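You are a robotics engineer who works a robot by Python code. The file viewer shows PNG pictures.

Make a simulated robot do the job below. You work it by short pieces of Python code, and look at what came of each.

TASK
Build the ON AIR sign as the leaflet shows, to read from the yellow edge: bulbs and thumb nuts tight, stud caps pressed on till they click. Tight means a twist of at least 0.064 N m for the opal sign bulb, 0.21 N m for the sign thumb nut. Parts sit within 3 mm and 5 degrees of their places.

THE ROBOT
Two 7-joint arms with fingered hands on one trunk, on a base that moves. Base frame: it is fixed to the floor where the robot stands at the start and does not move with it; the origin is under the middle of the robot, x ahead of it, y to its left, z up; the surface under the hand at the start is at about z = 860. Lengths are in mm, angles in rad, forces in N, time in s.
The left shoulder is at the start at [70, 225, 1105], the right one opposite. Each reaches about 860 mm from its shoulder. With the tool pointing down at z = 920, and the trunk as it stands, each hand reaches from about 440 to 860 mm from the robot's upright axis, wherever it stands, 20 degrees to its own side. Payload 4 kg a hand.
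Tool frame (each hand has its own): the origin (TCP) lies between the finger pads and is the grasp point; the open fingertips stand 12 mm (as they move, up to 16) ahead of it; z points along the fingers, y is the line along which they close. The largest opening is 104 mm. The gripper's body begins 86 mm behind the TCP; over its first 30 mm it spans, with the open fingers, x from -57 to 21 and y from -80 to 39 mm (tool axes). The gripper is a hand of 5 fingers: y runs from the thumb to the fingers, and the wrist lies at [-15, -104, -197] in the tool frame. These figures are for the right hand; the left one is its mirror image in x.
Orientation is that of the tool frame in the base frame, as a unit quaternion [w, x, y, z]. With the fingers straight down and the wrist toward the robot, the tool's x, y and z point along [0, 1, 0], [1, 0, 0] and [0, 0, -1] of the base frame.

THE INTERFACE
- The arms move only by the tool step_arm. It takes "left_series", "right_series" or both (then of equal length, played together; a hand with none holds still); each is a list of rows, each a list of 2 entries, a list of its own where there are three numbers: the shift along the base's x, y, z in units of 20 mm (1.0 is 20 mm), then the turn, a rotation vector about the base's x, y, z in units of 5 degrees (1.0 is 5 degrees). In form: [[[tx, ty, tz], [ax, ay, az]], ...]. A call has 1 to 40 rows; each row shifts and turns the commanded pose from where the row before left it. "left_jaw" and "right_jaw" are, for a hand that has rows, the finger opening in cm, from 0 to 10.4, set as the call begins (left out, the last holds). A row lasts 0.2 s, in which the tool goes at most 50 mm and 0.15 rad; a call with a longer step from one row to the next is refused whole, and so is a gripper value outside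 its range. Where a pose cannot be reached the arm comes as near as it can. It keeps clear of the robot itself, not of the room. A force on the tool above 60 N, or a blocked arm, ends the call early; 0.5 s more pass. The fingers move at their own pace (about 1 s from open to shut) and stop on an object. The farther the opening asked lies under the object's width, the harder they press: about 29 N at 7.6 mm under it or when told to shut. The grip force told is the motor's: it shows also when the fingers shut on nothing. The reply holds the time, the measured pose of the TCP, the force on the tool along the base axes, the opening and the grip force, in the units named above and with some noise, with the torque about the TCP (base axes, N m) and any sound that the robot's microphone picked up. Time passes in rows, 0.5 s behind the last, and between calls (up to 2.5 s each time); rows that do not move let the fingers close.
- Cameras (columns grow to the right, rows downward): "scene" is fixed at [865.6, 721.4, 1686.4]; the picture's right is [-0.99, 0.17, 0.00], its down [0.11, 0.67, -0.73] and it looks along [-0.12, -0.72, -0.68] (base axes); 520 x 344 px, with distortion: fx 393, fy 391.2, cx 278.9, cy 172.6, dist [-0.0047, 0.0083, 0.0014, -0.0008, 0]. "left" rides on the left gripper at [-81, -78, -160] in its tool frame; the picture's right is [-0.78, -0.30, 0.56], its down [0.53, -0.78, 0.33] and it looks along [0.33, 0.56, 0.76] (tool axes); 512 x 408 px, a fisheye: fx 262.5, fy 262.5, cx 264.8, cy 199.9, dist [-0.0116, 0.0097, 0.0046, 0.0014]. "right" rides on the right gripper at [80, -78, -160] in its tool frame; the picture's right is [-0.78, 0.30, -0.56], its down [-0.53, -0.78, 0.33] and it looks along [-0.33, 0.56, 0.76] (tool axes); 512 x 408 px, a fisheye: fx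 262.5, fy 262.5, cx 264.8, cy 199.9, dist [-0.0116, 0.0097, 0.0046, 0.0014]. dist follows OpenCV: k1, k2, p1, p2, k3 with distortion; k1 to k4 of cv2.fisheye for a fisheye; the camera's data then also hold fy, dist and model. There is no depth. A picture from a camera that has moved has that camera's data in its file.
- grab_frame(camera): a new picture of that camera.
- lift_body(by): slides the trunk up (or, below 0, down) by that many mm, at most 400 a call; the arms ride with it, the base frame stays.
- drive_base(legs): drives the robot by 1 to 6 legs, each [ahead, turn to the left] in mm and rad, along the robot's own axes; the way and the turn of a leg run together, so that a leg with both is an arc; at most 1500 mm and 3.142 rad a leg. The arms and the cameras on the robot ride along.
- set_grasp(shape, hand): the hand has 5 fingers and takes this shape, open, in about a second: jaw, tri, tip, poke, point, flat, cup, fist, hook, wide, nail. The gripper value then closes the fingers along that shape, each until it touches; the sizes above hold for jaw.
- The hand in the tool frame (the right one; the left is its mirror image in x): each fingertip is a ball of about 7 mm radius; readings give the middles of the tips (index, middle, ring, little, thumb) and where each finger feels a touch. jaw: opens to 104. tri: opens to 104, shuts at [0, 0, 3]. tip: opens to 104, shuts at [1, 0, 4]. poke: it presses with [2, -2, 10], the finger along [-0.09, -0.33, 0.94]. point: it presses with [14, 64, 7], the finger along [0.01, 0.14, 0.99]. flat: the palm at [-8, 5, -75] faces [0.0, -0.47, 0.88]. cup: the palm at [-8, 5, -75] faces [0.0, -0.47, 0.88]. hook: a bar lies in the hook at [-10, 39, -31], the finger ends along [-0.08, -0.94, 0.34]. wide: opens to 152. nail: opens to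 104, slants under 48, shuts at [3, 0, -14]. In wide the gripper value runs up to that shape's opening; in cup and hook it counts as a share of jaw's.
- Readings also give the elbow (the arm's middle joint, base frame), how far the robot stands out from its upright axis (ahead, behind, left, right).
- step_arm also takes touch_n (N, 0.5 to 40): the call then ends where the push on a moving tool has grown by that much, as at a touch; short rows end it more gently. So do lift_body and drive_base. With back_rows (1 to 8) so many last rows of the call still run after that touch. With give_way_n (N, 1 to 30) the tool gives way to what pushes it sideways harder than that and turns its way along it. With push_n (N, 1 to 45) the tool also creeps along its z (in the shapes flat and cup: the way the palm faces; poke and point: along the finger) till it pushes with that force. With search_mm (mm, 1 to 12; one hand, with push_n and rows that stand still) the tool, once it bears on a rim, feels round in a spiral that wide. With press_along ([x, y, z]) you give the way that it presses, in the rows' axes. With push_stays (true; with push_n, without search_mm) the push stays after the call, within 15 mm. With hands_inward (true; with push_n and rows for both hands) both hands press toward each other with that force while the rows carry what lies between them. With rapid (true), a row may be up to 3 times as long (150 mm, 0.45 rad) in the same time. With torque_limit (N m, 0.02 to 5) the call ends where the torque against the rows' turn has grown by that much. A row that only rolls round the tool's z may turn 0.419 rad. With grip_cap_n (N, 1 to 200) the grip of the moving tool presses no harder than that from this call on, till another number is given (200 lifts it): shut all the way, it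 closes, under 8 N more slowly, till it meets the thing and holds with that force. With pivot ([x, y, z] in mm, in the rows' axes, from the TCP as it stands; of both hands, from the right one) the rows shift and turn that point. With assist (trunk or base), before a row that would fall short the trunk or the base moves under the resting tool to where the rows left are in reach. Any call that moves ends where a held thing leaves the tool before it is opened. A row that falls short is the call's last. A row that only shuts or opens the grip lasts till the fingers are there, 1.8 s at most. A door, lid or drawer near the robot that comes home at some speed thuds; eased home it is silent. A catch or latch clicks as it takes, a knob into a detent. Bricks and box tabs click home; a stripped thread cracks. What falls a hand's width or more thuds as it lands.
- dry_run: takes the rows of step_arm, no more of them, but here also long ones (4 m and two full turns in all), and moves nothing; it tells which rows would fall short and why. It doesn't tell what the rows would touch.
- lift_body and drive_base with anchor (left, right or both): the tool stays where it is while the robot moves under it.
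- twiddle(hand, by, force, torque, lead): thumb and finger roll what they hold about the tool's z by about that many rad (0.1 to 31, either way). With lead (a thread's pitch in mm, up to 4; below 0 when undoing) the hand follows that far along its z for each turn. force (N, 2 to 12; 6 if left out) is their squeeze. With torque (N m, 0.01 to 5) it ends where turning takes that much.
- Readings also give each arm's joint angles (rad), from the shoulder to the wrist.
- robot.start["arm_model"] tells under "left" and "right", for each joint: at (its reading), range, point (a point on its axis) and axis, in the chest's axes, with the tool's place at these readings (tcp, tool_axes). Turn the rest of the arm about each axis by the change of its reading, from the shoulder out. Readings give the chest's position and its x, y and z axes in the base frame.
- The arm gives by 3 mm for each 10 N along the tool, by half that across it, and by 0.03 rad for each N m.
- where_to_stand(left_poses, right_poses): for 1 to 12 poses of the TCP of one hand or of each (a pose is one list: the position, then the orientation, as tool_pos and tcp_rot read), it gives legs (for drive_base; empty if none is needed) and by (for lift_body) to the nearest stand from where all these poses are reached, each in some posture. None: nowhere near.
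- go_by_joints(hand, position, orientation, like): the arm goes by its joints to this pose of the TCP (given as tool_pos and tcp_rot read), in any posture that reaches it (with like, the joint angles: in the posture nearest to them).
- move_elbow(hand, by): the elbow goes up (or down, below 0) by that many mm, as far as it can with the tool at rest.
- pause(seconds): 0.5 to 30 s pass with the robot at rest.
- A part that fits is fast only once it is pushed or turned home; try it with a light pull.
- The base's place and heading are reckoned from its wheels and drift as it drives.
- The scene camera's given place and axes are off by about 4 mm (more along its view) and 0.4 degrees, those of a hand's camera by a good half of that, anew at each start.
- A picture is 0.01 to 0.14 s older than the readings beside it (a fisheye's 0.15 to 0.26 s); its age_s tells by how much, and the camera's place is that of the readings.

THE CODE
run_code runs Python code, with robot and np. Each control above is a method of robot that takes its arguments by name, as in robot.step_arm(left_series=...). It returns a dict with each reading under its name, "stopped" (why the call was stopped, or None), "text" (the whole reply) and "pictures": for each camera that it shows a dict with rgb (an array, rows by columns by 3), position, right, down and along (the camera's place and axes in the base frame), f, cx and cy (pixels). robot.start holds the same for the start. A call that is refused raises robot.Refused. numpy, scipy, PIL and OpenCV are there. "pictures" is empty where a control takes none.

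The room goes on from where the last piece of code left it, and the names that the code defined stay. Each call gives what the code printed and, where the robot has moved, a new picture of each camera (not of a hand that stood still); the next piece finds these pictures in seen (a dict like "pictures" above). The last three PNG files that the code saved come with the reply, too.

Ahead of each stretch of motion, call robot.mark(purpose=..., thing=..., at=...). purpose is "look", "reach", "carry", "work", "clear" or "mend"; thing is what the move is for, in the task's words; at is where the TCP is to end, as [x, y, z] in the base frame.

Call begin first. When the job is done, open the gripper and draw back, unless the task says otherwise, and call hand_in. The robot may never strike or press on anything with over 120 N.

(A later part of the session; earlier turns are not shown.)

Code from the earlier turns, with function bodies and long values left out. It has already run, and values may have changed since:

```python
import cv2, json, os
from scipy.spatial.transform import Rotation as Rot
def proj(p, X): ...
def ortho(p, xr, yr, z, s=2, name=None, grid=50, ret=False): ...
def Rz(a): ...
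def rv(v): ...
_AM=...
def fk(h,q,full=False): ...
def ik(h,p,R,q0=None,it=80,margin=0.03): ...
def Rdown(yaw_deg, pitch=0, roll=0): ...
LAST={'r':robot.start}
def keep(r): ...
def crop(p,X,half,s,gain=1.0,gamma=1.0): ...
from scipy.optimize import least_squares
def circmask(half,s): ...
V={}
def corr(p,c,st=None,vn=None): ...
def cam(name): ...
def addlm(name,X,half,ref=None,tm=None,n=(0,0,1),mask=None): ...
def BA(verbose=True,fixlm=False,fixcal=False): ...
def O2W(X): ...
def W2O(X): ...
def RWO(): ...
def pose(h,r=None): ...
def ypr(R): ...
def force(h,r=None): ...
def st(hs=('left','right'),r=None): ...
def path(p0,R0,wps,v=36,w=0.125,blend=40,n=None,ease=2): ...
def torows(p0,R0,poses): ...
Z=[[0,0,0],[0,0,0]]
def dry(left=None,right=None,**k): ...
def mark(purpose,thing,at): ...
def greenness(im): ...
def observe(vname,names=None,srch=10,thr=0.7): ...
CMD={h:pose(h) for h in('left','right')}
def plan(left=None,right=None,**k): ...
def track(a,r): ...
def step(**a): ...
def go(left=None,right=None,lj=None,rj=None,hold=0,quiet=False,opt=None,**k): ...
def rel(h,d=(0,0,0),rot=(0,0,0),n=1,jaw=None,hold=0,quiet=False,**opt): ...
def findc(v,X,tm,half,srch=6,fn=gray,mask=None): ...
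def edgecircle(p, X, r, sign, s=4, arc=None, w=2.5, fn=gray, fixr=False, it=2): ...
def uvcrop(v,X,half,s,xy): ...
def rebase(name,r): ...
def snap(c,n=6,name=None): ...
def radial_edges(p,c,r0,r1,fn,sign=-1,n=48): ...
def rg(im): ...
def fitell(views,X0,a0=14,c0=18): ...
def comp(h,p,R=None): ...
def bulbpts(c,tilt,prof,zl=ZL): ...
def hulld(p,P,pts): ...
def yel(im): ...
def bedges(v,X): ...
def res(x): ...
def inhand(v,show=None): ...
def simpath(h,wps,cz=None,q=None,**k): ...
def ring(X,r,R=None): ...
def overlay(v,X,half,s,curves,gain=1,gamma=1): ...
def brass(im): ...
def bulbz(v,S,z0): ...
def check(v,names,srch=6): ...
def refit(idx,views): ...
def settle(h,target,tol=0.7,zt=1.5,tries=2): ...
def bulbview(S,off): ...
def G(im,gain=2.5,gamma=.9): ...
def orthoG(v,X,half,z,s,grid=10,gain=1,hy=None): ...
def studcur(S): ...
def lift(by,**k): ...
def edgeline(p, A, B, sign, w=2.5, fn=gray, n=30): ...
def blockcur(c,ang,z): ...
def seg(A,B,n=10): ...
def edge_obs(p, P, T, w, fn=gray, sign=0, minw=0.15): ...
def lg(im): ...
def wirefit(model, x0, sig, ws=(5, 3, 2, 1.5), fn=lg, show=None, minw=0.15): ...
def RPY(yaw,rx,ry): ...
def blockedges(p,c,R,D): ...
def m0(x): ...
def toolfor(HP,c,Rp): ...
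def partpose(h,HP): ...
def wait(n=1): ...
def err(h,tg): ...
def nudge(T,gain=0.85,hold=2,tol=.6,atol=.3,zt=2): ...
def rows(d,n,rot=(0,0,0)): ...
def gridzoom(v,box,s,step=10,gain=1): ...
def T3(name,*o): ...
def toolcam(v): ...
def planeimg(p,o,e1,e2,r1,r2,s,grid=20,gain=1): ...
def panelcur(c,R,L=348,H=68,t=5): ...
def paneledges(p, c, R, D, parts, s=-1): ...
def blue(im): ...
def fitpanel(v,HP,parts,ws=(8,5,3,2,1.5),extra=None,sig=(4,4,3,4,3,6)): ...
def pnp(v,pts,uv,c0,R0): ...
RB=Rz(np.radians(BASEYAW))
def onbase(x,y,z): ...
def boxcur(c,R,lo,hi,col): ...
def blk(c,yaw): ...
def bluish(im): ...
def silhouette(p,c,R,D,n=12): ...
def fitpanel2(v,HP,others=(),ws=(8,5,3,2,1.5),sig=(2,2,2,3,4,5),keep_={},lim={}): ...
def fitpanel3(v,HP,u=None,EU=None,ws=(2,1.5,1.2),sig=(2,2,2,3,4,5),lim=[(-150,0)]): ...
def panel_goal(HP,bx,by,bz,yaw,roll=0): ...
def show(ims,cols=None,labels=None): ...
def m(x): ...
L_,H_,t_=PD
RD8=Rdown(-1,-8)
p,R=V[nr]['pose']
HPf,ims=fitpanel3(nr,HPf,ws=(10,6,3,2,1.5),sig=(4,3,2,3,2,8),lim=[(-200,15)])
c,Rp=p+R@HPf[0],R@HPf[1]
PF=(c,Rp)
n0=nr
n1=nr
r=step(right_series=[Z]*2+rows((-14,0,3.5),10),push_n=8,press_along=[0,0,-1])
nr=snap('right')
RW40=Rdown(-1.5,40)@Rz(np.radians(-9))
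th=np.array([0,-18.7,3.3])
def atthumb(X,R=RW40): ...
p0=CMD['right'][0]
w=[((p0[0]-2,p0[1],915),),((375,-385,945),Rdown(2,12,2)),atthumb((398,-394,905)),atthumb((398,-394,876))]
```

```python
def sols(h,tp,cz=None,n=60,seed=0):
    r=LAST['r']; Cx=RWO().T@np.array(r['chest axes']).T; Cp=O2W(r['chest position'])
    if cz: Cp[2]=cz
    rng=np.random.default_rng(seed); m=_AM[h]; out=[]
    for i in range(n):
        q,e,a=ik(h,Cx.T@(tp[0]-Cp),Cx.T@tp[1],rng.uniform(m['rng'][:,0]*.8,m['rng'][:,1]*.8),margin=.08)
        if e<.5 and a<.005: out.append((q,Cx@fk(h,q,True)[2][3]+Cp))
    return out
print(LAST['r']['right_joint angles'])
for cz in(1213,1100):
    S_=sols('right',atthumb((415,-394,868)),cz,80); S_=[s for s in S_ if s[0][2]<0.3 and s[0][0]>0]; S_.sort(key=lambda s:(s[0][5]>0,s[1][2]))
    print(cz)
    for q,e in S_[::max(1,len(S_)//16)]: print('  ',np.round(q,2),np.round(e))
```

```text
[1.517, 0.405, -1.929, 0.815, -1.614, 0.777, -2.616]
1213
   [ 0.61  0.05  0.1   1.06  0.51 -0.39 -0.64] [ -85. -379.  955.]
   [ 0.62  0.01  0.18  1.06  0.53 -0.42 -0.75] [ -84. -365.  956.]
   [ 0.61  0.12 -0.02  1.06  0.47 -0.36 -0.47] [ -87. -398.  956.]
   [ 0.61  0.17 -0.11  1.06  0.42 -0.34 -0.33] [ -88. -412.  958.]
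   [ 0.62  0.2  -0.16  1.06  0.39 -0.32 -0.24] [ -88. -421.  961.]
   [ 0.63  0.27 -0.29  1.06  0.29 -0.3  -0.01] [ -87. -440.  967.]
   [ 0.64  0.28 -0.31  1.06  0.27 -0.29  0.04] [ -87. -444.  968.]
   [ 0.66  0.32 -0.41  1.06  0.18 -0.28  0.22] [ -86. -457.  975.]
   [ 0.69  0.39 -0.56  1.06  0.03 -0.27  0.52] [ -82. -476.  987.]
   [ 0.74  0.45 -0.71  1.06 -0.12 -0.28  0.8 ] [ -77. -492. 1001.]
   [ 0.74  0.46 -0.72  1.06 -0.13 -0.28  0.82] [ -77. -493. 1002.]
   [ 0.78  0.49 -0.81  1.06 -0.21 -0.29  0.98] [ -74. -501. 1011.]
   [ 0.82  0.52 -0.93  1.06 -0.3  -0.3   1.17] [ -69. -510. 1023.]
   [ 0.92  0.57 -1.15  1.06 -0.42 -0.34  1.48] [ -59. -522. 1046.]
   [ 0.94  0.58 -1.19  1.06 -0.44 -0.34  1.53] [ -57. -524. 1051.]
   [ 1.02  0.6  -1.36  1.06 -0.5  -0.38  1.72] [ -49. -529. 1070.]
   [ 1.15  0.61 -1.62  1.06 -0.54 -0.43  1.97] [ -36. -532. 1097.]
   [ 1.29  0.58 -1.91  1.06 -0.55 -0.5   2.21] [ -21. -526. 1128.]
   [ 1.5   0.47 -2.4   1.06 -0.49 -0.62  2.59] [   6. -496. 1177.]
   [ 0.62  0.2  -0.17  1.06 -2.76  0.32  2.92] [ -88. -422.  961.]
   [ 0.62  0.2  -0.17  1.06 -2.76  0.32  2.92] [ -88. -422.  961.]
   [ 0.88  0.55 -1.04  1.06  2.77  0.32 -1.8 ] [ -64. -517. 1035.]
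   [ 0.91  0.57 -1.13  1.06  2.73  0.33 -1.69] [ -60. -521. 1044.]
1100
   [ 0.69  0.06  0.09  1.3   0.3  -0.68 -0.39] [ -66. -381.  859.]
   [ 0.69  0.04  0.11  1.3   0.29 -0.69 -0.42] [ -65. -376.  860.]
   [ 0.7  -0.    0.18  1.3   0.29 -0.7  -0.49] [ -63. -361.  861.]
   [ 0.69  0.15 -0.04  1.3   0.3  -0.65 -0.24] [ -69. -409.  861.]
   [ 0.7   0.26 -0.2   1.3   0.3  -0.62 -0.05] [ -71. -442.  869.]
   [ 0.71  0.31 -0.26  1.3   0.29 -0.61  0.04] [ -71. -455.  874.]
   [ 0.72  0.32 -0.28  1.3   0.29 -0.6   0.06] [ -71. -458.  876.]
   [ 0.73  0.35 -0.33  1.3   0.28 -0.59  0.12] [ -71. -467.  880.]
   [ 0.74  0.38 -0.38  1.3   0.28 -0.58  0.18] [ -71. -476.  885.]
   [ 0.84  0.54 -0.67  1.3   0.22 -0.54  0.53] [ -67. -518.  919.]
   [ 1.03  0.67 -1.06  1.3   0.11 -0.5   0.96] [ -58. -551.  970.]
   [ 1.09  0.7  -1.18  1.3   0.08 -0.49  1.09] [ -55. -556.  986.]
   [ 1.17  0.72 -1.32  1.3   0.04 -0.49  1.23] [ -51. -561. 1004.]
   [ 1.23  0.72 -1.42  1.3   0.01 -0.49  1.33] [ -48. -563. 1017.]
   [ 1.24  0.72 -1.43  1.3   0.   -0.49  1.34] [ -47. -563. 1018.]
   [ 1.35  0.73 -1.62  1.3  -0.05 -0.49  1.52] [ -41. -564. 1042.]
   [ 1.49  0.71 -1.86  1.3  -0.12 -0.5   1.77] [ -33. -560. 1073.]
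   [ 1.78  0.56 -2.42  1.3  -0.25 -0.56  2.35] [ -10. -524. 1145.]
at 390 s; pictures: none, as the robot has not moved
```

```python
def RWp(pitch,side): return Rdown(-1.5,pitch)@Rz(np.radians(-9))@rv([0,np.radians(side),0])
for pitch,side in((40,-15),(40,10),(40,18),(40,26),(40,34),(36,18)):
    R_=RWp(pitch,side)
    w=[((p0[0]-2,p0[1],915),),((375,-385,945),Rdown(2+side*.5,12,2+side*.4)),atthumb((398,-394,905),R_),atthumb((398,-394,868),R_),atthumb((430,-394,868),R_)]
    r=robot.dry_run(**plan(right=w,blend=8,v=15)); print(pitch,side,np.round(ypr(R_)),r['text'].split('\n')[0][:170])
    S_=[s for s in sols('right',w[-1],None,50) if s[0][2]<-.4 and s[0][0]>0 and s[0][4]+s[0][6]<-2.5]; S_.sort(key=lambda s:s[1][2])
    for q,e in S_[::max(1,len(S_)//4)]: print('     ',np.round(q,2),np.round(e))
```

```text
40 -15 [ 10.  39. -22.] right hand would fall short: row 9, 10, 11, 12 (row 9: joint 3, 5 at its end (1 is at the shoulder); short by 9.0 mm and 0.105 rad; another posture of the arm reaches the
40 10 [10. 39.  3.] every row is in reach
      [ 0.89  0.5  -0.92  0.88 -2.37  0.06 -2.92] [ -55. -503. 1035.]
      [ 0.89  0.5  -0.92  0.88 -2.38  0.06 -2.91] [ -55. -503. 1035.]
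      [ 0.89  0.5  -0.93  0.88 -2.39  0.06 -2.91] [ -55. -503. 1035.]
      [ 0.89  0.5  -0.93  0.88 -2.38  0.06 -2.91] [ -55. -503. 1035.]
      [ 0.91  0.51 -0.98  0.88 -2.69  0.04 -2.55] [ -53. -506. 1040.]
      [ 0.91  0.51 -0.99  0.88 -2.77  0.04 -2.46] [ -53. -507. 1041.]
40 18 [10. 39. 11.] every row is in reach
      [ 1.06  0.54 -1.33  0.75 -2.72 -0.18 -2.16] [ -36. -513. 1073.]
      [ 1.07  0.55 -1.37  0.75 -2.62 -0.18 -2.23] [ -35. -514. 1076.]
      [ 1.2   0.55 -1.72  0.75 -2.01 -0.27 -2.57] [ -23. -515. 1103.]
      [ 1.21  0.55 -1.76  0.75 -1.96 -0.28 -2.59] [ -21. -514. 1106.]
      [ 1.22  0.54 -1.78  0.75 -1.93 -0.29 -2.6 ] [ -20. -514. 1108.]
      [ 1.22  0.54 -1.8   0.75 -1.92 -0.29 -2.6 ] [ -20. -514. 1109.]
      [ 1.24  0.54 -1.85  0.75 -1.86 -0.31 -2.62] [ -18. -513. 1113.]
40 26 [10. 39. 19.] right hand would fall short: row 7, 8, 9, 10, 11, 12, 13, 14, 15 (row 7: joint 7 at its end (1 is at the shoulder); short by 5.0 mm and 0.105 rad; another posture of the 
      [ 1.14  0.48 -1.56  0.54 -2.71 -0.44 -1.91] [ -20. -496. 1086.]
      [ 1.14  0.48 -1.59  0.54 -2.67 -0.44 -1.93] [ -19. -496. 1088.]
      [ 1.23  0.47 -1.91  0.54 -2.27 -0.49 -2.06] [ -10. -493. 1104.]
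      [ 1.25  0.46 -2.01  0.54 -2.15 -0.51 -2.09] [  -8. -491. 1109.]
      [ 1.26  0.46 -2.04  0.54 -2.11 -0.52 -2.1 ] [  -6. -490. 1111.]
      [ 1.26  0.46 -2.05  0.54 -2.1  -0.52 -2.11] [  -6. -490. 1112.]
      [ 1.26  0.46 -2.06  0.54 -2.09 -0.52 -2.11] [  -6. -490. 1112.]
40 34 [10. 39. 27.] right hand would fall short: row 6, 7, 8, 9, 10, 11, 12, 13, 14, 15 (row 6: joint 7 at its end (1 is at the shoulder); short by 6.0 mm and 0.105 rad; the last pose is in 
36 18 [10. 35. 12.] every row is in reach
      [ 1.14  0.54 -1.51  0.73 -2.74 -0.16 -1.98] [ -26. -513. 1092.]
      [ 1.15  0.54 -1.54  0.73 -2.66 -0.17 -2.03] [ -25. -513. 1095.]
      [ 1.26  0.53 -1.84  0.73 -2.06 -0.24 -2.39] [ -15. -511. 1118.]
      [ 1.29  0.52 -1.94  0.73 -1.93 -0.27 -2.45] [ -11. -508. 1125.]
      [ 1.3   0.52 -1.96  0.73 -1.91 -0.27 -2.45] [ -11. -508. 1126.]
      [ 1.3   0.52 -1.97  0.73 -1.89 -0.27 -2.46] [ -10. -508. 1127.]
      [ 1.31  0.52 -1.98  0.73 -1.88 -0.28 -2.46] [ -10. -507. 1128.]
at 390 s; pictures: scene
```

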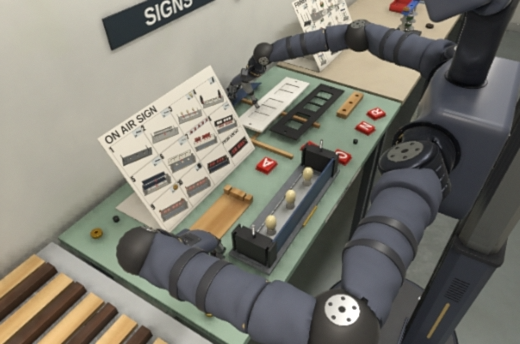

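```python
RW_=RWp(40,15); YT=-385
for q in([24,-50,-60],[0,-50,-60],[-45,-60,-110],[84,-85,-169],[-15,-104,-197],[0,-30,-17],[6,18,4],[-11,18,4],[-28,19,0],[-43,21,-12],[6,53,-17],[-28,53,-19]): print(q,np.round(atthumb((398,YT,868),RW_)[0]+RW_@q),np.round(atthumb((430,YT,868),RW_)[0]+RW_@q))
w=[((p0[0]-2,p0[1],915),),((375,-385,950),Rdown(8,12,6))]
go(right=w,v=15,blend=8,quiet=True,rj=60)
w=[atthumb((396,YT,912),RW_),atthumb((398,YT,882),RW_)]
dry(right=w+[atthumb((398,YT,868),RW_),atthumb((430,YT,868),RW_)],blend=8,v=15)
go(right=w,v=15,blend=8,rj=22,hold=3); r=LAST['r']; print(r['right_fingertips'])
p,R=pose('right'); print(np.round(p+np.array(r['right_fingertips'])@R.T,1))
nr=snap('right'); HPf=(R.T@(PF[0]-p),R.T@PF[1])
HPf,ims=fitpanel3(nr,HPf,ws=(6,3,2,1.5),sig=(3,3,2,2,2,4),lim=[(-130,15)]); c,Rp=p+R@HPf[0],R@HPf[1]; show(ims)
```

```text
[24, -50, -60] [ 330. -381.  899.] [ 362. -381.  899.]
[0, -50, -60] [ 336. -404.  897.] [ 368. -404.  897.]
[-45, -60, -110] [ 311. -461.  924.] [ 343. -461.  924.]
[84, -85, -169] [ 223. -355.  966.] [ 255. -355.  966.]
[-15, -104, -197] [ 218. -459.  966.] [ 250. -459.  966.]
[0, -30, -17] [ 377. -391.  876.] [ 409. -391.  876.]
[6, 18, 4] [ 425. -374.  891.] [ 457. -374.  891.]
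[-11, 18, 4] [ 429. -390.  890.] [ 461. -390.  890.]
[-28, 19, 0] [ 432. -408.  892.] [ 464. -408.  892.]
[-43, 21, -12] [ 430. -425.  901.] [ 462. -425.  901.]
[6, 53, -17] [ 439. -374.  930.] [ 471. -374.  930.]
[-28, 53, -19] [ 446. -407.  928.] [ 478. -407.  928.]
11 rows: every row is in reach
right fingertips at the last pose, as now bent (base frame): [[822.0, -578.0, 893.0], [815.0, -593.0, 891.0], [806.0, -608.0, 893.0], [794.0, -619.0, 902.0], [767.0, -554.0, 848.0]]
right p [ 404.5 -384.9  886.1] ypr [10.4 37.5  7.6] F [-0.2 -0.3  1.2] T [-0.    0.02  0.02] gap 21.1 grip 0.0 elb [ -75. -547. 1052.] q [ 0.9   0.66 -1.1   1.1  -2.88  0.08 -2.18]
  stopped: None | clock: 394.5 | left_mean force: [0.03, 0.15, -0.14] | right_mean force: [0.11, -0.05, -0.19] | right joints allow a turn about the tool's z of: [0.175, -1.047] | chest z 1212.8
[[6.6, 17.9, 4.3], [-10.8, 17.7, 3.6], [-28.0, 18.5, 0.2], [-42.0, 21.0, -12.4], [-0.3, -19.1, 2.4]]
[[ 419.2 -375.   894.3]
 [ 423.1 -391.9  892.9]
 [ 426.2 -409.1  894.3]
 [ 424.6 -425.2  904.2]
 [ 391.  -387.4  872.6]]
panel [ 420.5 -369.   876.7] yaw,tiltY,rollX [ -2.18 -64.66   2.61] sd [2.27 2.9  1.19 1.47 0.62 0.14]
 bottom L [ 481.4 -194.3  851. ] bottom R [ 482.5 -542.2  844.2] TCP off plane 1.9
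at 395 s; pictures: scene, right, v016.png
```

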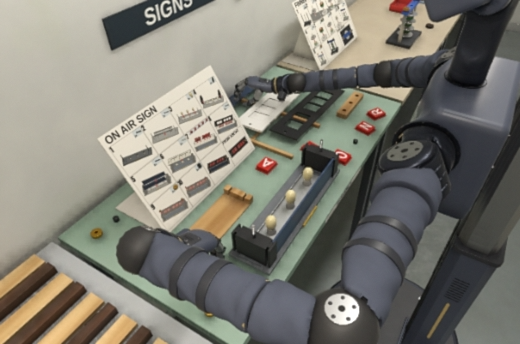

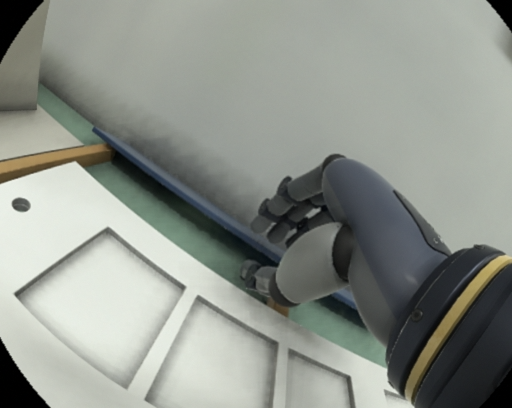

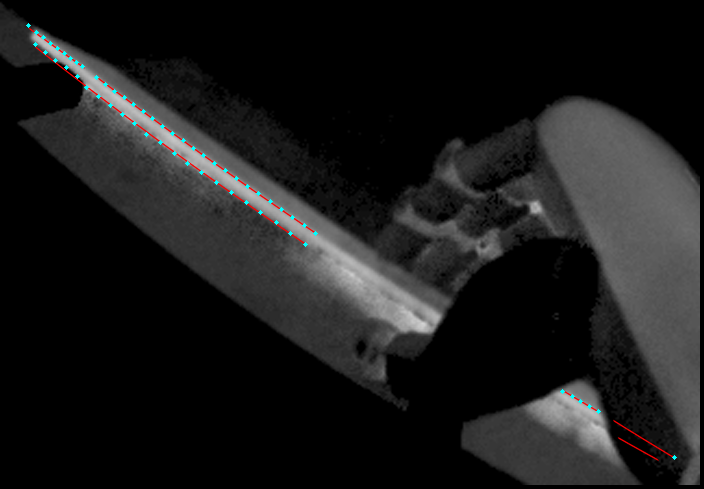

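```python
print(np.round(CMD['right'][0],1),np.round(ypr(CMD['right'][1]),1))
def swivel(h,tp,js=np.arange(-.6,-2.5,-.2)):
    r=LAST['r']; Cx=RWO().T@np.array(r['chest axes']).T; Cp=O2W(r['chest position']); out=[]
    for j3 in js:
        best=[]
        for q0 in([1.1,.55,j3,.9,-2.5,-.2,-2.3],[1.1,.55,j3,.9,-2.5,.2,-2.3]):
            def f(x):
                q=np.r_[x[:2],j3,x[2:]]; p,R=fk(h,q); return np.r_[(p-Cx.T@(tp[0]-Cp))/100,Rot.from_matrix(R@(Cx.T@tp[1]).T).as_rotvec()]
            s=least_squares(f,np.delete(q0,2)); q=np.r_[s.x[:2],j3,s.x[2:]]
            if s.cost<1e-8: best.append(q)
        for q in best[:1]:
            alt=[q,np.r_[q[:4],q[4]+np.pi,-q[5],q[6]-np.pi],np.r_[q[:4],q[4]-np.pi,-q[5],q[6]+np.pi]]
            ok=[a for a in alt if abs(a[4])<2.86 and abs(a[6])<3.0]
            print('   ',np.round(q,2),'elbow z',round((Cx@fk(h,q,True)[2][3]+Cp)[2]),'ok:',[np.round(a[4:],2).tolist() for a in ok])
for side in(15,20):
    for x in(398,430):
        print(side,x); swivel('right',atthumb((x,YT,868),RWp(40,side)),np.arange(-.9,-2.3,-.25))
```

```text
[ 410.3 -383.2  896.4] [10.2 39.4  7.5]
15 398
    [ 0.81  0.58 -0.9   1.04 -2.16  0.07 -3.07] elbow z 1026 ok: []
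    [ 0.92  0.64 -1.15  1.04 -3.96  0.06 -1.09] elbow z 1051 ok: []
    [ 1.04  0.66 -1.4   1.04 -1.19 -0.15 -3.68] elbow z 1077 ok: []
    [ 1.16  0.67 -1.65  1.04 -1.21 -0.24 -3.49] elbow z 1103 ok: []
    [ 1.28  0.65 -1.9   1.04 -1.16 -0.34 -3.35] elbow z 1128 ok: []
    [ 1.39  0.6  -2.15  1.04 -1.1  -0.44 -3.23] elbow z 1152 ok: []
15 430
    [ 0.9   0.48 -0.9   0.82 -1.05  0.11 -4.22] elbow z 1036 ok: []
    [ 0.98  0.52 -1.15  0.82 -2.98 -0.06 -2.09] elbow z 1056 ok: []
    [ 1.08  0.55 -1.4   0.82 -2.   -0.12 -2.87] elbow z 1077 ok: [[-2.0, -0.12, -2.87]]
    [ 1.17  0.55 -1.65  0.82 -1.67 -0.21 -3.  ] elbow z 1099 ok: []
    [ 1.27  0.53 -1.9   0.82 -1.47 -0.3  -3.  ] elbow z 1119 ok: []
    [ 1.36  0.5  -2.15  0.82 -1.31 -0.39 -2.95] elbow z 1139 ok: [[-1.31, -0.39, -2.95]]
20 398
    [ 0.83  0.58 -0.9   0.97 -0.94  0.13 -4.24] elbow z 1029 ok: []
    [ 0.93  0.63 -1.15  0.97 -3.   -0.09 -1.99] elbow z 1053 ok: []
    [ 1.04  0.66 -1.4   0.97 -2.11 -0.15 -2.7 ] elbow z 1077 ok: [[-2.11, -0.15, -2.7]]
    [ 1.16  0.66 -1.65  0.97 -1.76 -0.24 -2.88] elbow z 1101 ok: [[-1.76, -0.24, -2.88]]
    [ 1.27  0.64 -1.9   0.97 -1.55 -0.34 -2.91] elbow z 1125 ok: [[-1.55, -0.34, -2.91]]
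    [ 1.37  0.6  -2.15  0.97 -1.39 -0.44 -2.89] elbow z 1147 ok: [[-1.39, -0.44, -2.89]]
20 430
    [ 0.92  0.46 -0.9   0.72 -3.81 -0.23 -1.41] elbow z 1041 ok: []
    [ 1.    0.5  -1.15  0.72 -3.25 -0.2  -1.76] elbow z 1059 ok: []
    [ 1.08  0.53 -1.4   0.72 -2.66 -0.22 -2.15] elbow z 1077 ok: [[-2.66, -0.22, -2.15]]
    [ 1.17  0.53 -1.65  0.72 -2.21 -0.27 -2.4 ] elbow z 1096 ok: [[-2.21, -0.27, -2.4]]
    [ 1.25  0.51 -1.9   0.72 -1.89 -0.34 -2.53] elbow z 1115 ok: [[-1.89, -0.34, -2.53]]
    [ 1.33  0.48 -2.15  0.72 -1.64 -0.42 -2.57] elbow z 1132 ok: [[-1.64, -0.42, -2.57]]
at 395 s; pictures: none, as the robot has not moved
```

```python
RW_=RWp(40,20)
go(right=[atthumb((398,YT,880),RW_)],v=10,w=.05,hold=1)
r=keep(robot.move_elbow(hand='right',by=35)); st('right')
p,R=pose('right'); print(np.round(p+np.array(r['right_fingertips'])@R.T,1)); print(err('right',CMD['right']))
```

```text
right p [ 404.1 -385.6  885.7] ypr [10.  37.7 12.5] F [-0.6 -0.2 -0.1] T [-0.01  0.01  0.  ] gap 21.1 grip 0.0 elb [ -70. -550. 1064.] q [ 0.96  0.67 -1.23  1.03 -2.8  -0.04 -2.12]
  stopped: None | clock: 395.6 | right joints allow a turn about the tool's z of: [0.524, -0.873] | chest z 1212.8
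right p [ 404.3 -385.8  885.5] ypr [10.6 37.8 12.4] F [ 0.5 -0.1  0.2] T [-0.03  0.02 -0.01] gap 21.1 grip 0.0 elb [ -54. -556. 1095.] q [ 1.12  0.69 -1.54  1.02 -1.83 -0.15 -2.88]
  stopped: None | clock: 397.1 | chest z 1213.1
[[ 418.5 -375.7  894.3]
 [ 423.4 -392.2  891.7]
 [ 427.4 -409.3  891.9]
 [ 426.8 -426.1  900.8]
 [ 390.9 -388.1  871.9]]
(array([6.03780633, 2.3354922 , 8.86112548]), array([ 0.40935182, -1.5522325 , -0.32427503]))
at 397 s; pictures: scene, right
```

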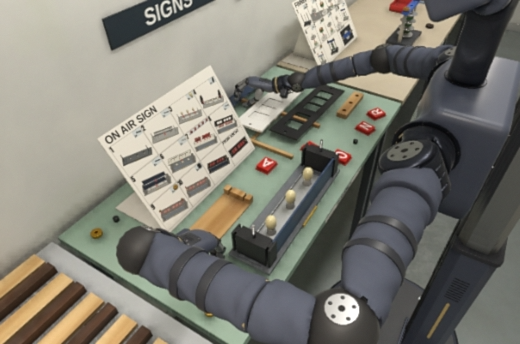

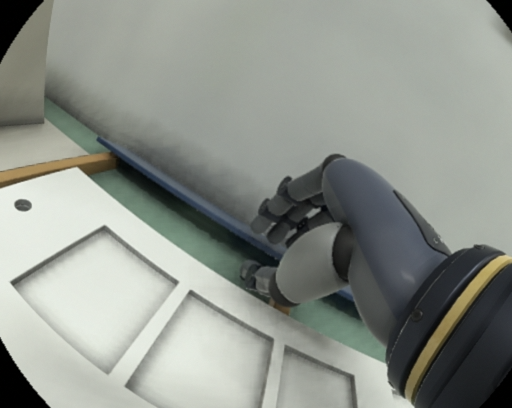

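```python
CMD['right']=pose('right')
go(right=[atthumb((400,-386,872),RW_)],v=10,w=.05,hold=1,quiet=True)
r=step(right_series=rows((0,0,-7),4),touch_n=1.5); st('right')
def tips(h): p,R=pose(h); return np.round(p+np.array(LAST['r'][h+'_fingertips'])@R.T,1)
print(tips('right'))
```

```text
right p [ 412.2 -382.7  882.6] ypr [10.  39.1 12.4] F [ 0.1 -0.4  1. ] T [-0.01  0.01 -0.01] gap 20.0 grip 0.0 elb [ -47. -546. 1092.] q [ 1.12  0.65 -1.56  0.97 -1.85 -0.2  -2.85]
  stopped: stopped in row 4 (right hand): the force on the tool changed by as much as was asked; the commanded pose now lies on the row's line, as far along as the tool got | clock: 399.5 | right_touch: [-, -, -, -, [-2.2, -19.7, 12.2]] | right joints allow a turn about the tool's z of: [0.0, -0.698] | stopped in row 4 (right hand): the force on the tool changed by as much as was asked; the commanded pose now lies on the row's line, as far along as the tool got | chest z 1213.1
[[ 426.3 -372.7  891.7]
 [ 431.  -389.3  889.3]
 [ 434.9 -406.4  889.5]
 [ 433.8 -423.2  898.3]
 [ 400.7 -384.6  868.8]]
at 399 s; pictures: scene, right
```

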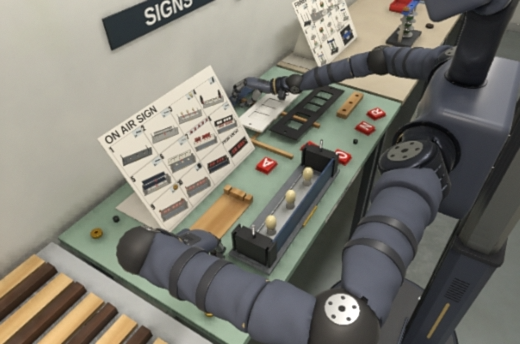

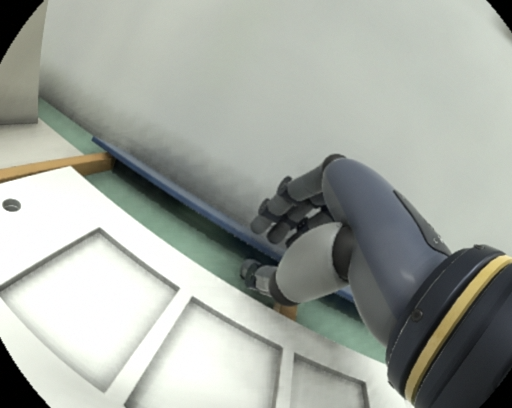

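```python
r=step(right_series=rows((3,0,0.4),1)+rows((24,0,0),8),touch_n=4); st('right'); print(tips('right'))
nr=snap('right'); show([crop(cam(nr),(430,-360,878),110,4,1.4)])
```

```text
right p [ 439.1 -382.8  882.2] ypr [ 9.9 39.1 12.5] F [-0.5 -0.2  0.8] T [0.   0.01 0.  ] gap 23.4 grip 0.1 elb [ -24. -513. 1109.] q [ 1.22  0.54 -1.78  0.76 -1.97 -0.29 -2.54]
  stopped: None | clock: 402.5 | right_touch: [-, -, -, -, [-2.1, -19.7, 5.2]] | right joints allow a turn about the tool's z of: [0.0, -0.349] | chest z 1213.1
[[ 453.3 -372.9  891.3]
 [ 458.  -389.5  888.8]
 [ 461.8 -406.6  889. ]
 [ 460.8 -423.4  897.8]
 [ 425.6 -385.   868.9]]
at 403 s; pictures: scene, right, v017.png
```

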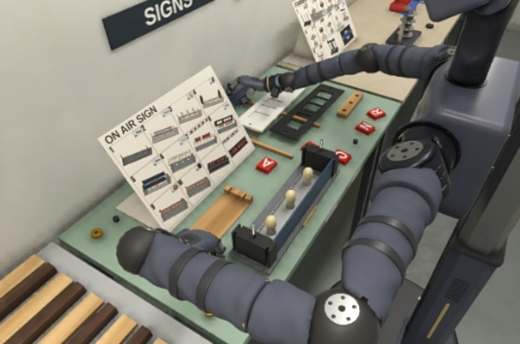

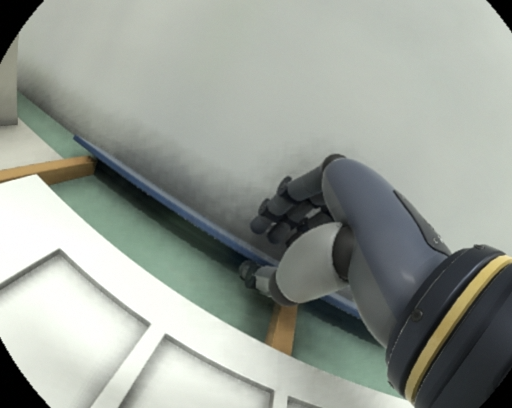

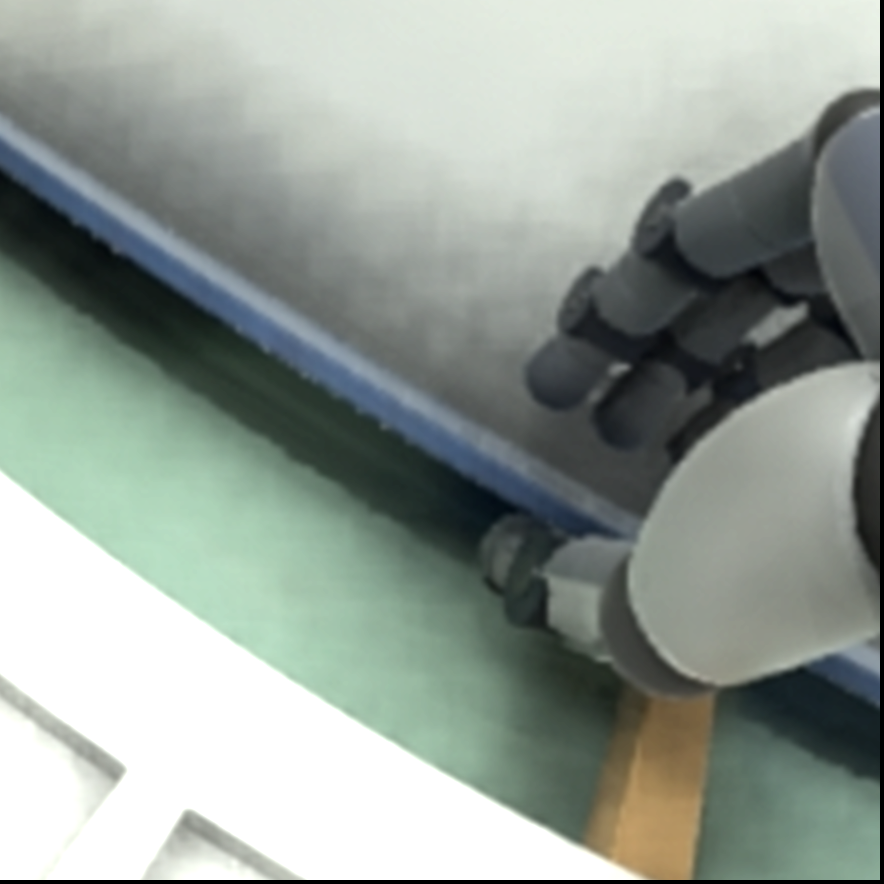

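```python
r=step(right_series=rows((1.5,0,-0.3),1)+[Z]*3,right_jaw=0); st('right'); print(r['right_fingertips'])
nr=snap('right'); show([cv2.resize(G(cam(nr)['rgb'],1.2,.9),None,fx=2,fy=2,interpolation=cv2.INTER_CUBIC)])
```

```text
right p [ 440.4 -383.5  882.9] ypr [10.1 39.2 12.4] F [ 2.8 -0.9  2.8] T [ 0.06 -0.09 -0.04] gap 6.1 grip 28.9 elb [ -16. -512. 1108.] q [ 1.22  0.53 -1.79  0.74 -1.98 -0.3  -2.52]
  stopped: None | clock: 403.8 | left_mean force: [-0.22, 0.11, 0.0] | right_mean force: [0.12, -0.29, 1.25] | right_touch: [[6.2, -0.6, 5.7], [-11.4, -0.8, 5.5], [-28.1, -2.1, 3.1], -, [1.5, -8.8, -1.8]] | right joints allow a turn about the tool's z of: [0.0, -0.349] | chest z 1213.1
[[6.4, 4.4, 3.9], [-10.9, 3.4, 2.7], [-28.2, 3.9, 1.4], [-43.2, 3.2, -12.4], [1.8, -13.2, 1.9]]
at 404 s; pictures: scene, right, v018.png
```

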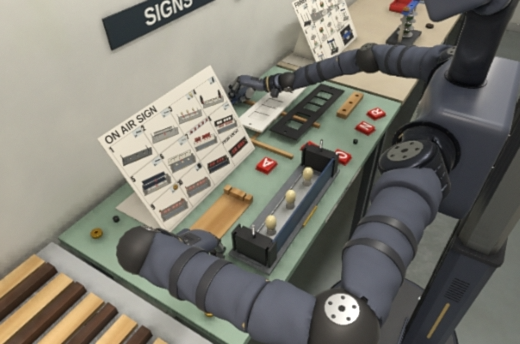

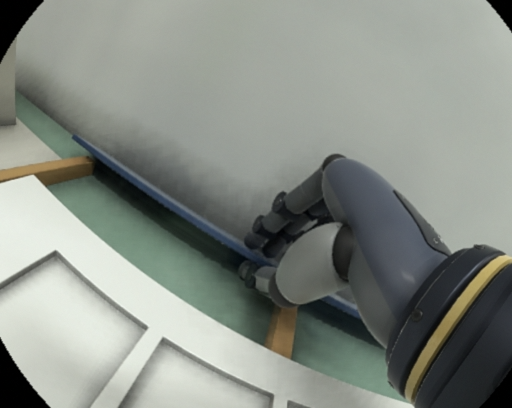

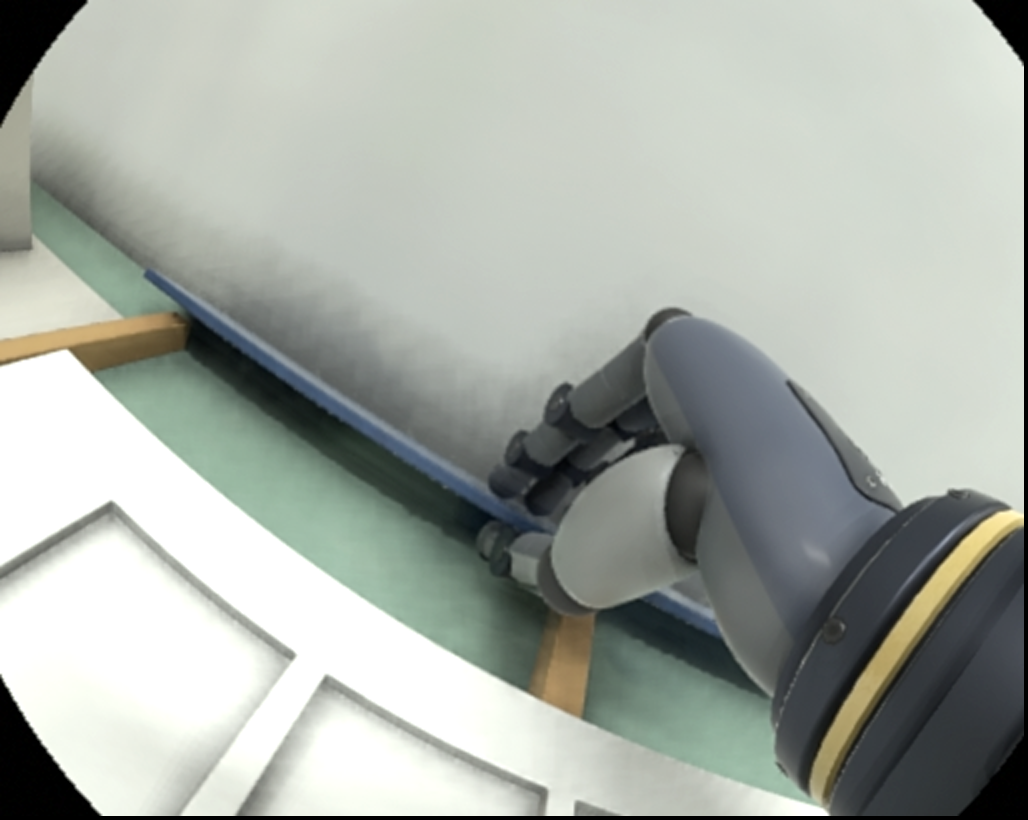

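```python
mark('carry','side panel',(49,-30,925))
p0,R0_=CMD['right']
w=[(p0+[-24,0,15],R0_),(p0+[-32,0,60],Rdown(10,30,12.4))]
dry(right=w,v=5,blend=8)
r=go(right=w,v=5,blend=8,opt=dict(touch_n=8),hold=2); print(r['right_fingertips'])
nr=snap('right'); show([cv2.resize(G(cam(nr)['rgb'],1.2,.9),None,fx=2,fy=2,interpolation=cv2.INTER_CUBIC)])
```

```text
17 rows: every row is in reach
right fingertips at the last pose, as now bent (base frame): [[779.0, -546.0, 942.0], [771.0, -562.0, 940.0], [763.0, -577.0, 938.0], [750.0, -590.0, 946.0], [762.0, -544.0, 934.0]]
right p [ 408.3 -382.8  941.9] ypr [ 9.8 30.1 12.8] F [ 0.3  0.5 -0.9] T [-0.03 -0.01 -0.01] gap 0.0 grip 28.6 elb [ -46. -565. 1148.] q [ 1.33  0.73 -1.67  1.12 -2.04  0.07 -2.51]
  stopped: None | clock: 408.7 | left_mean force: [-0.03, 0.1, 0.13] | right_mean force: [-0.17, 0.16, -1.58] | right_touch: [[5.8, -0.7, 4.5], [-10.2, -3.7, 2.5], [-27.6, -4.9, -2.0], -, [0.5, -7.5, 1.7]] | right joints allow a turn about the tool's z of: [0.0, 0.0] | chest z 1213.8
[[5.9, 3.3, 4.2], [-10.3, 1.7, 3.0], [-27.7, -0.4, 0.1], [-42.9, 2.5, -11.5], [1.1, -10.8, 2.3]]
at 409 s; pictures: scene, right, v019.png
```

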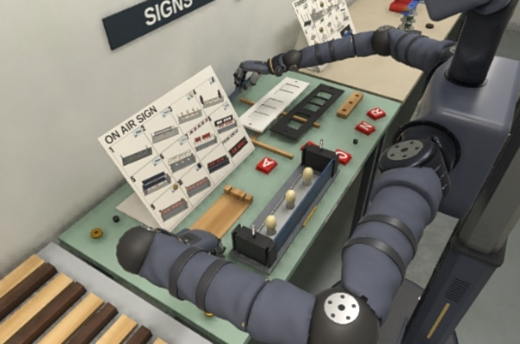

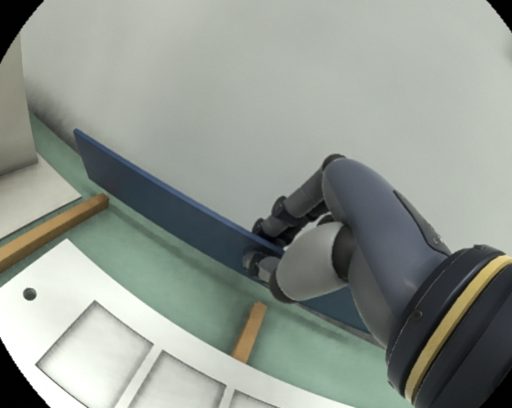

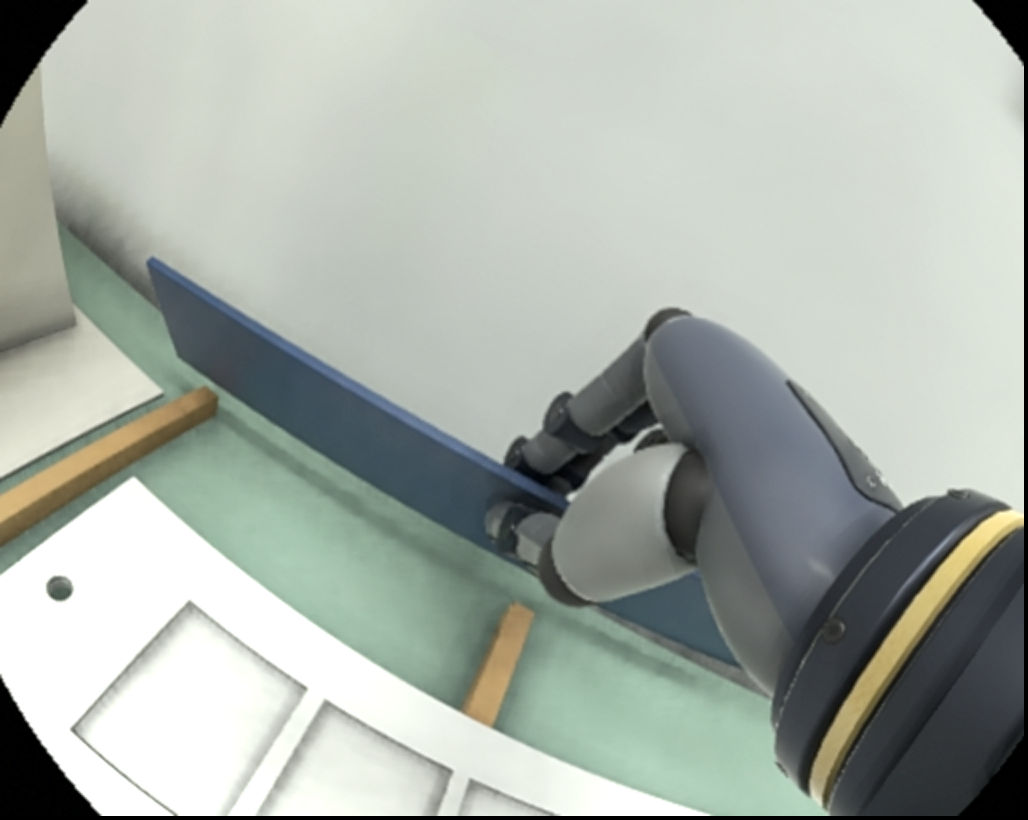

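```python
p,R=V[nr]['pose']; P=cam(nr); Rp0=Rz(np.radians(-2))@rv([0,np.radians(-32),0]); c0=p+R@[0,-3.5,2.5]+Rp0@[0,13,15]
f=least_squares(lambda x:np.r_[(proj(P,np.array([(t_/2,L_/2,0),(-t_/2,L_/2,-H_)])@(rv(x[3:])@Rp0).T+p+rv(x[3:])@(c0-p)+x[:3])-np.array([(76.5,128),(89,177.5)])).ravel(),x[:3]*[.5,.2,.5],x[3:]*5],np.zeros(6)); x=f.x
HP2=(R.T@(rv(x[3:])@(c0-p)+x[:3]),R.T@rv(x[3:])@Rp0)
HP2,ims=fitpanel3(nr,HP2,ws=(8,5,3,2,1.5),sig=(2,3,2,4,4,6),lim=[(-75,20),(-200,-150)]); show(ims); print(np.round(HP2[0],1),np.round(HP2[1],3))
w=[toolfor(HP2,(340,-400,1010),RPY(-2,0,-20)),toolfor(HP2,(200,-380,1070),RB),toolfor(HP2,(130,-30,1072),RB),toolfor(HP2,onbase(45.5,0,1060),RB),toolfor(HP2,onbase(45.5,0,1022),RB)]
print([(np.round(a),np.round(ypr(b))) for a,b in w]); dry(right=w+[toolfor(HP2,onbase(45.5,0,941),RB)],blend=30)
```

```text
panel [ 399.1 -367.5  952.2] yaw,tiltY,rollX [  1.82 -27.26  -2.64] sd [1.28 1.68 0.96 0.3  0.23 0.24]
 bottom L [ 428.4 -195.8  884.7] bottom R [ 432.1 -543.5  899. ] TCP off plane 3.0
[19.  -0.4 -8.2] [[-0.131  0.936  0.326]
 [ 0.991  0.118  0.06 ]
 [ 0.018  0.331 -0.944]]
[(array([ 347., -415.,  998.]), array([ 5., 23., 17.])), (array([ 203., -395., 1056.]), array([ 6.,  3., 19.])), (array([ 133.,  -45., 1058.]), array([ 6.,  3., 19.])), (array([  52.,  -26., 1046.]), array([ 6.,  3., 19.])), (array([  52.,  -26., 1008.]), array([ 6.,  3., 19.]))]
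24 rows: every row is in reach
right fingertips at the last pose, as now bent (base frame): [[726.0, -44.0, 925.0], [717.0, -57.0, 920.0], [706.0, -71.0, 917.0], [697.0, -87.0, 924.0], [712.0, -41.0, 924.0]]
at 409 s; pictures: scene, v020.png
```

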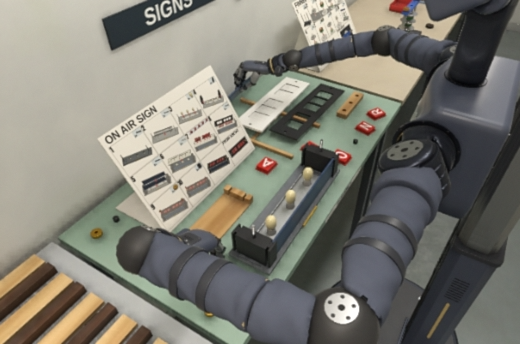

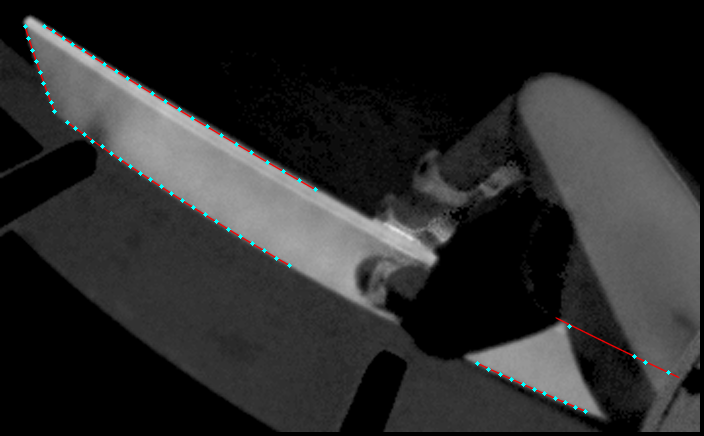

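```python
p0,R0_=CMD['right']
w=[(p0+[-2,-38,14],R0_),toolfor(HP2,(320,-410,1015),RPY(-2,0,-18)),toolfor(HP2,(200,-385,1070),RB),toolfor(HP2,(130,-30,1072),RB),toolfor(HP2,onbase(45.5,0,1060),RB),toolfor(HP2,onbase(45.5,0,1024),RB)]
dry(right=w,blend=22,v=28)
go(right=w,blend=22,v=28,hold=3); wait()
nr=snap('right');nl=snap('left'); print(nr,nl)
observe(nl,['nut1'],srch=4);observe(nr,['nut1'],srch=4); BA(False)
HP2,ims=fitpanel3(nr,HP2,ws=(8,5,3,2,1.5),sig=(2,3,2,3,3,4),lim=[(-75,20),(-200,-150)])
c,Rp=partpose('right',HP2)
cur=boxcur(c,Rp,(-t_/2,-L_/2,-H_),(t_/2,L_/2,0),(255,0,0))+blk(np.r_[7.4,174.4,942],-.8)+blk(np.r_[0,-195.5,942],-1.3)
show([ims[0],overlay(nl,(50,60,965),75,5,cur,1.6),overlay(nr,(53,165,950),30,11,cur,2),overlay(nl,(53,165,950),25,14,cur,1.8)],2)
```

```text
29 rows: every row is in reach
right fingertips at the last pose, as now bent (base frame): [[726.0, -44.0, 1007.0], [717.0, -56.0, 1003.0], [705.0, -70.0, 1000.0], [696.0, -86.0, 1006.0], [711.0, -40.0, 1007.0]]
right p [  51.5  -25.5 1008.6] ypr [ 5.7  3.4 19.1] F [ 0.7  0.7 -1.6] T [0.04 0.   0.01] gap 0.0 grip 29.0 elb [  26. -395. 1292.] q [ 1.84  0.16 -1.88  2.15 -2.32  1.22 -0.91]
  stopped: None | clock: 415.2 | left_mean force: [0.02, 0.24, -0.02] | right_mean force: [-0.21, -0.03, -1.68] | right_touch: [[6.0, -1.1, 3.8], [-10.0, -2.9, 3.5], [-27.9, -5.0, -0.3], -, [-0.2, -7.5, 2.5]] | right joints allow a turn about the tool's z of: [6.109, -2.967] | chest z 1212.0
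R_73 L_74
panel [  48.5  -11.3 1021.5] yaw,tiltY,rollX [0.72 0.48 0.6 ] sd [0.72 1.78 1.4  0.17 0.39 0.25]
 bottom L [ 45.7 163.4 955.3] bottom R [  50.  -184.6  951.7] TCP off plane 2.9
at 416 s; pictures: scene, right, v021.png
```

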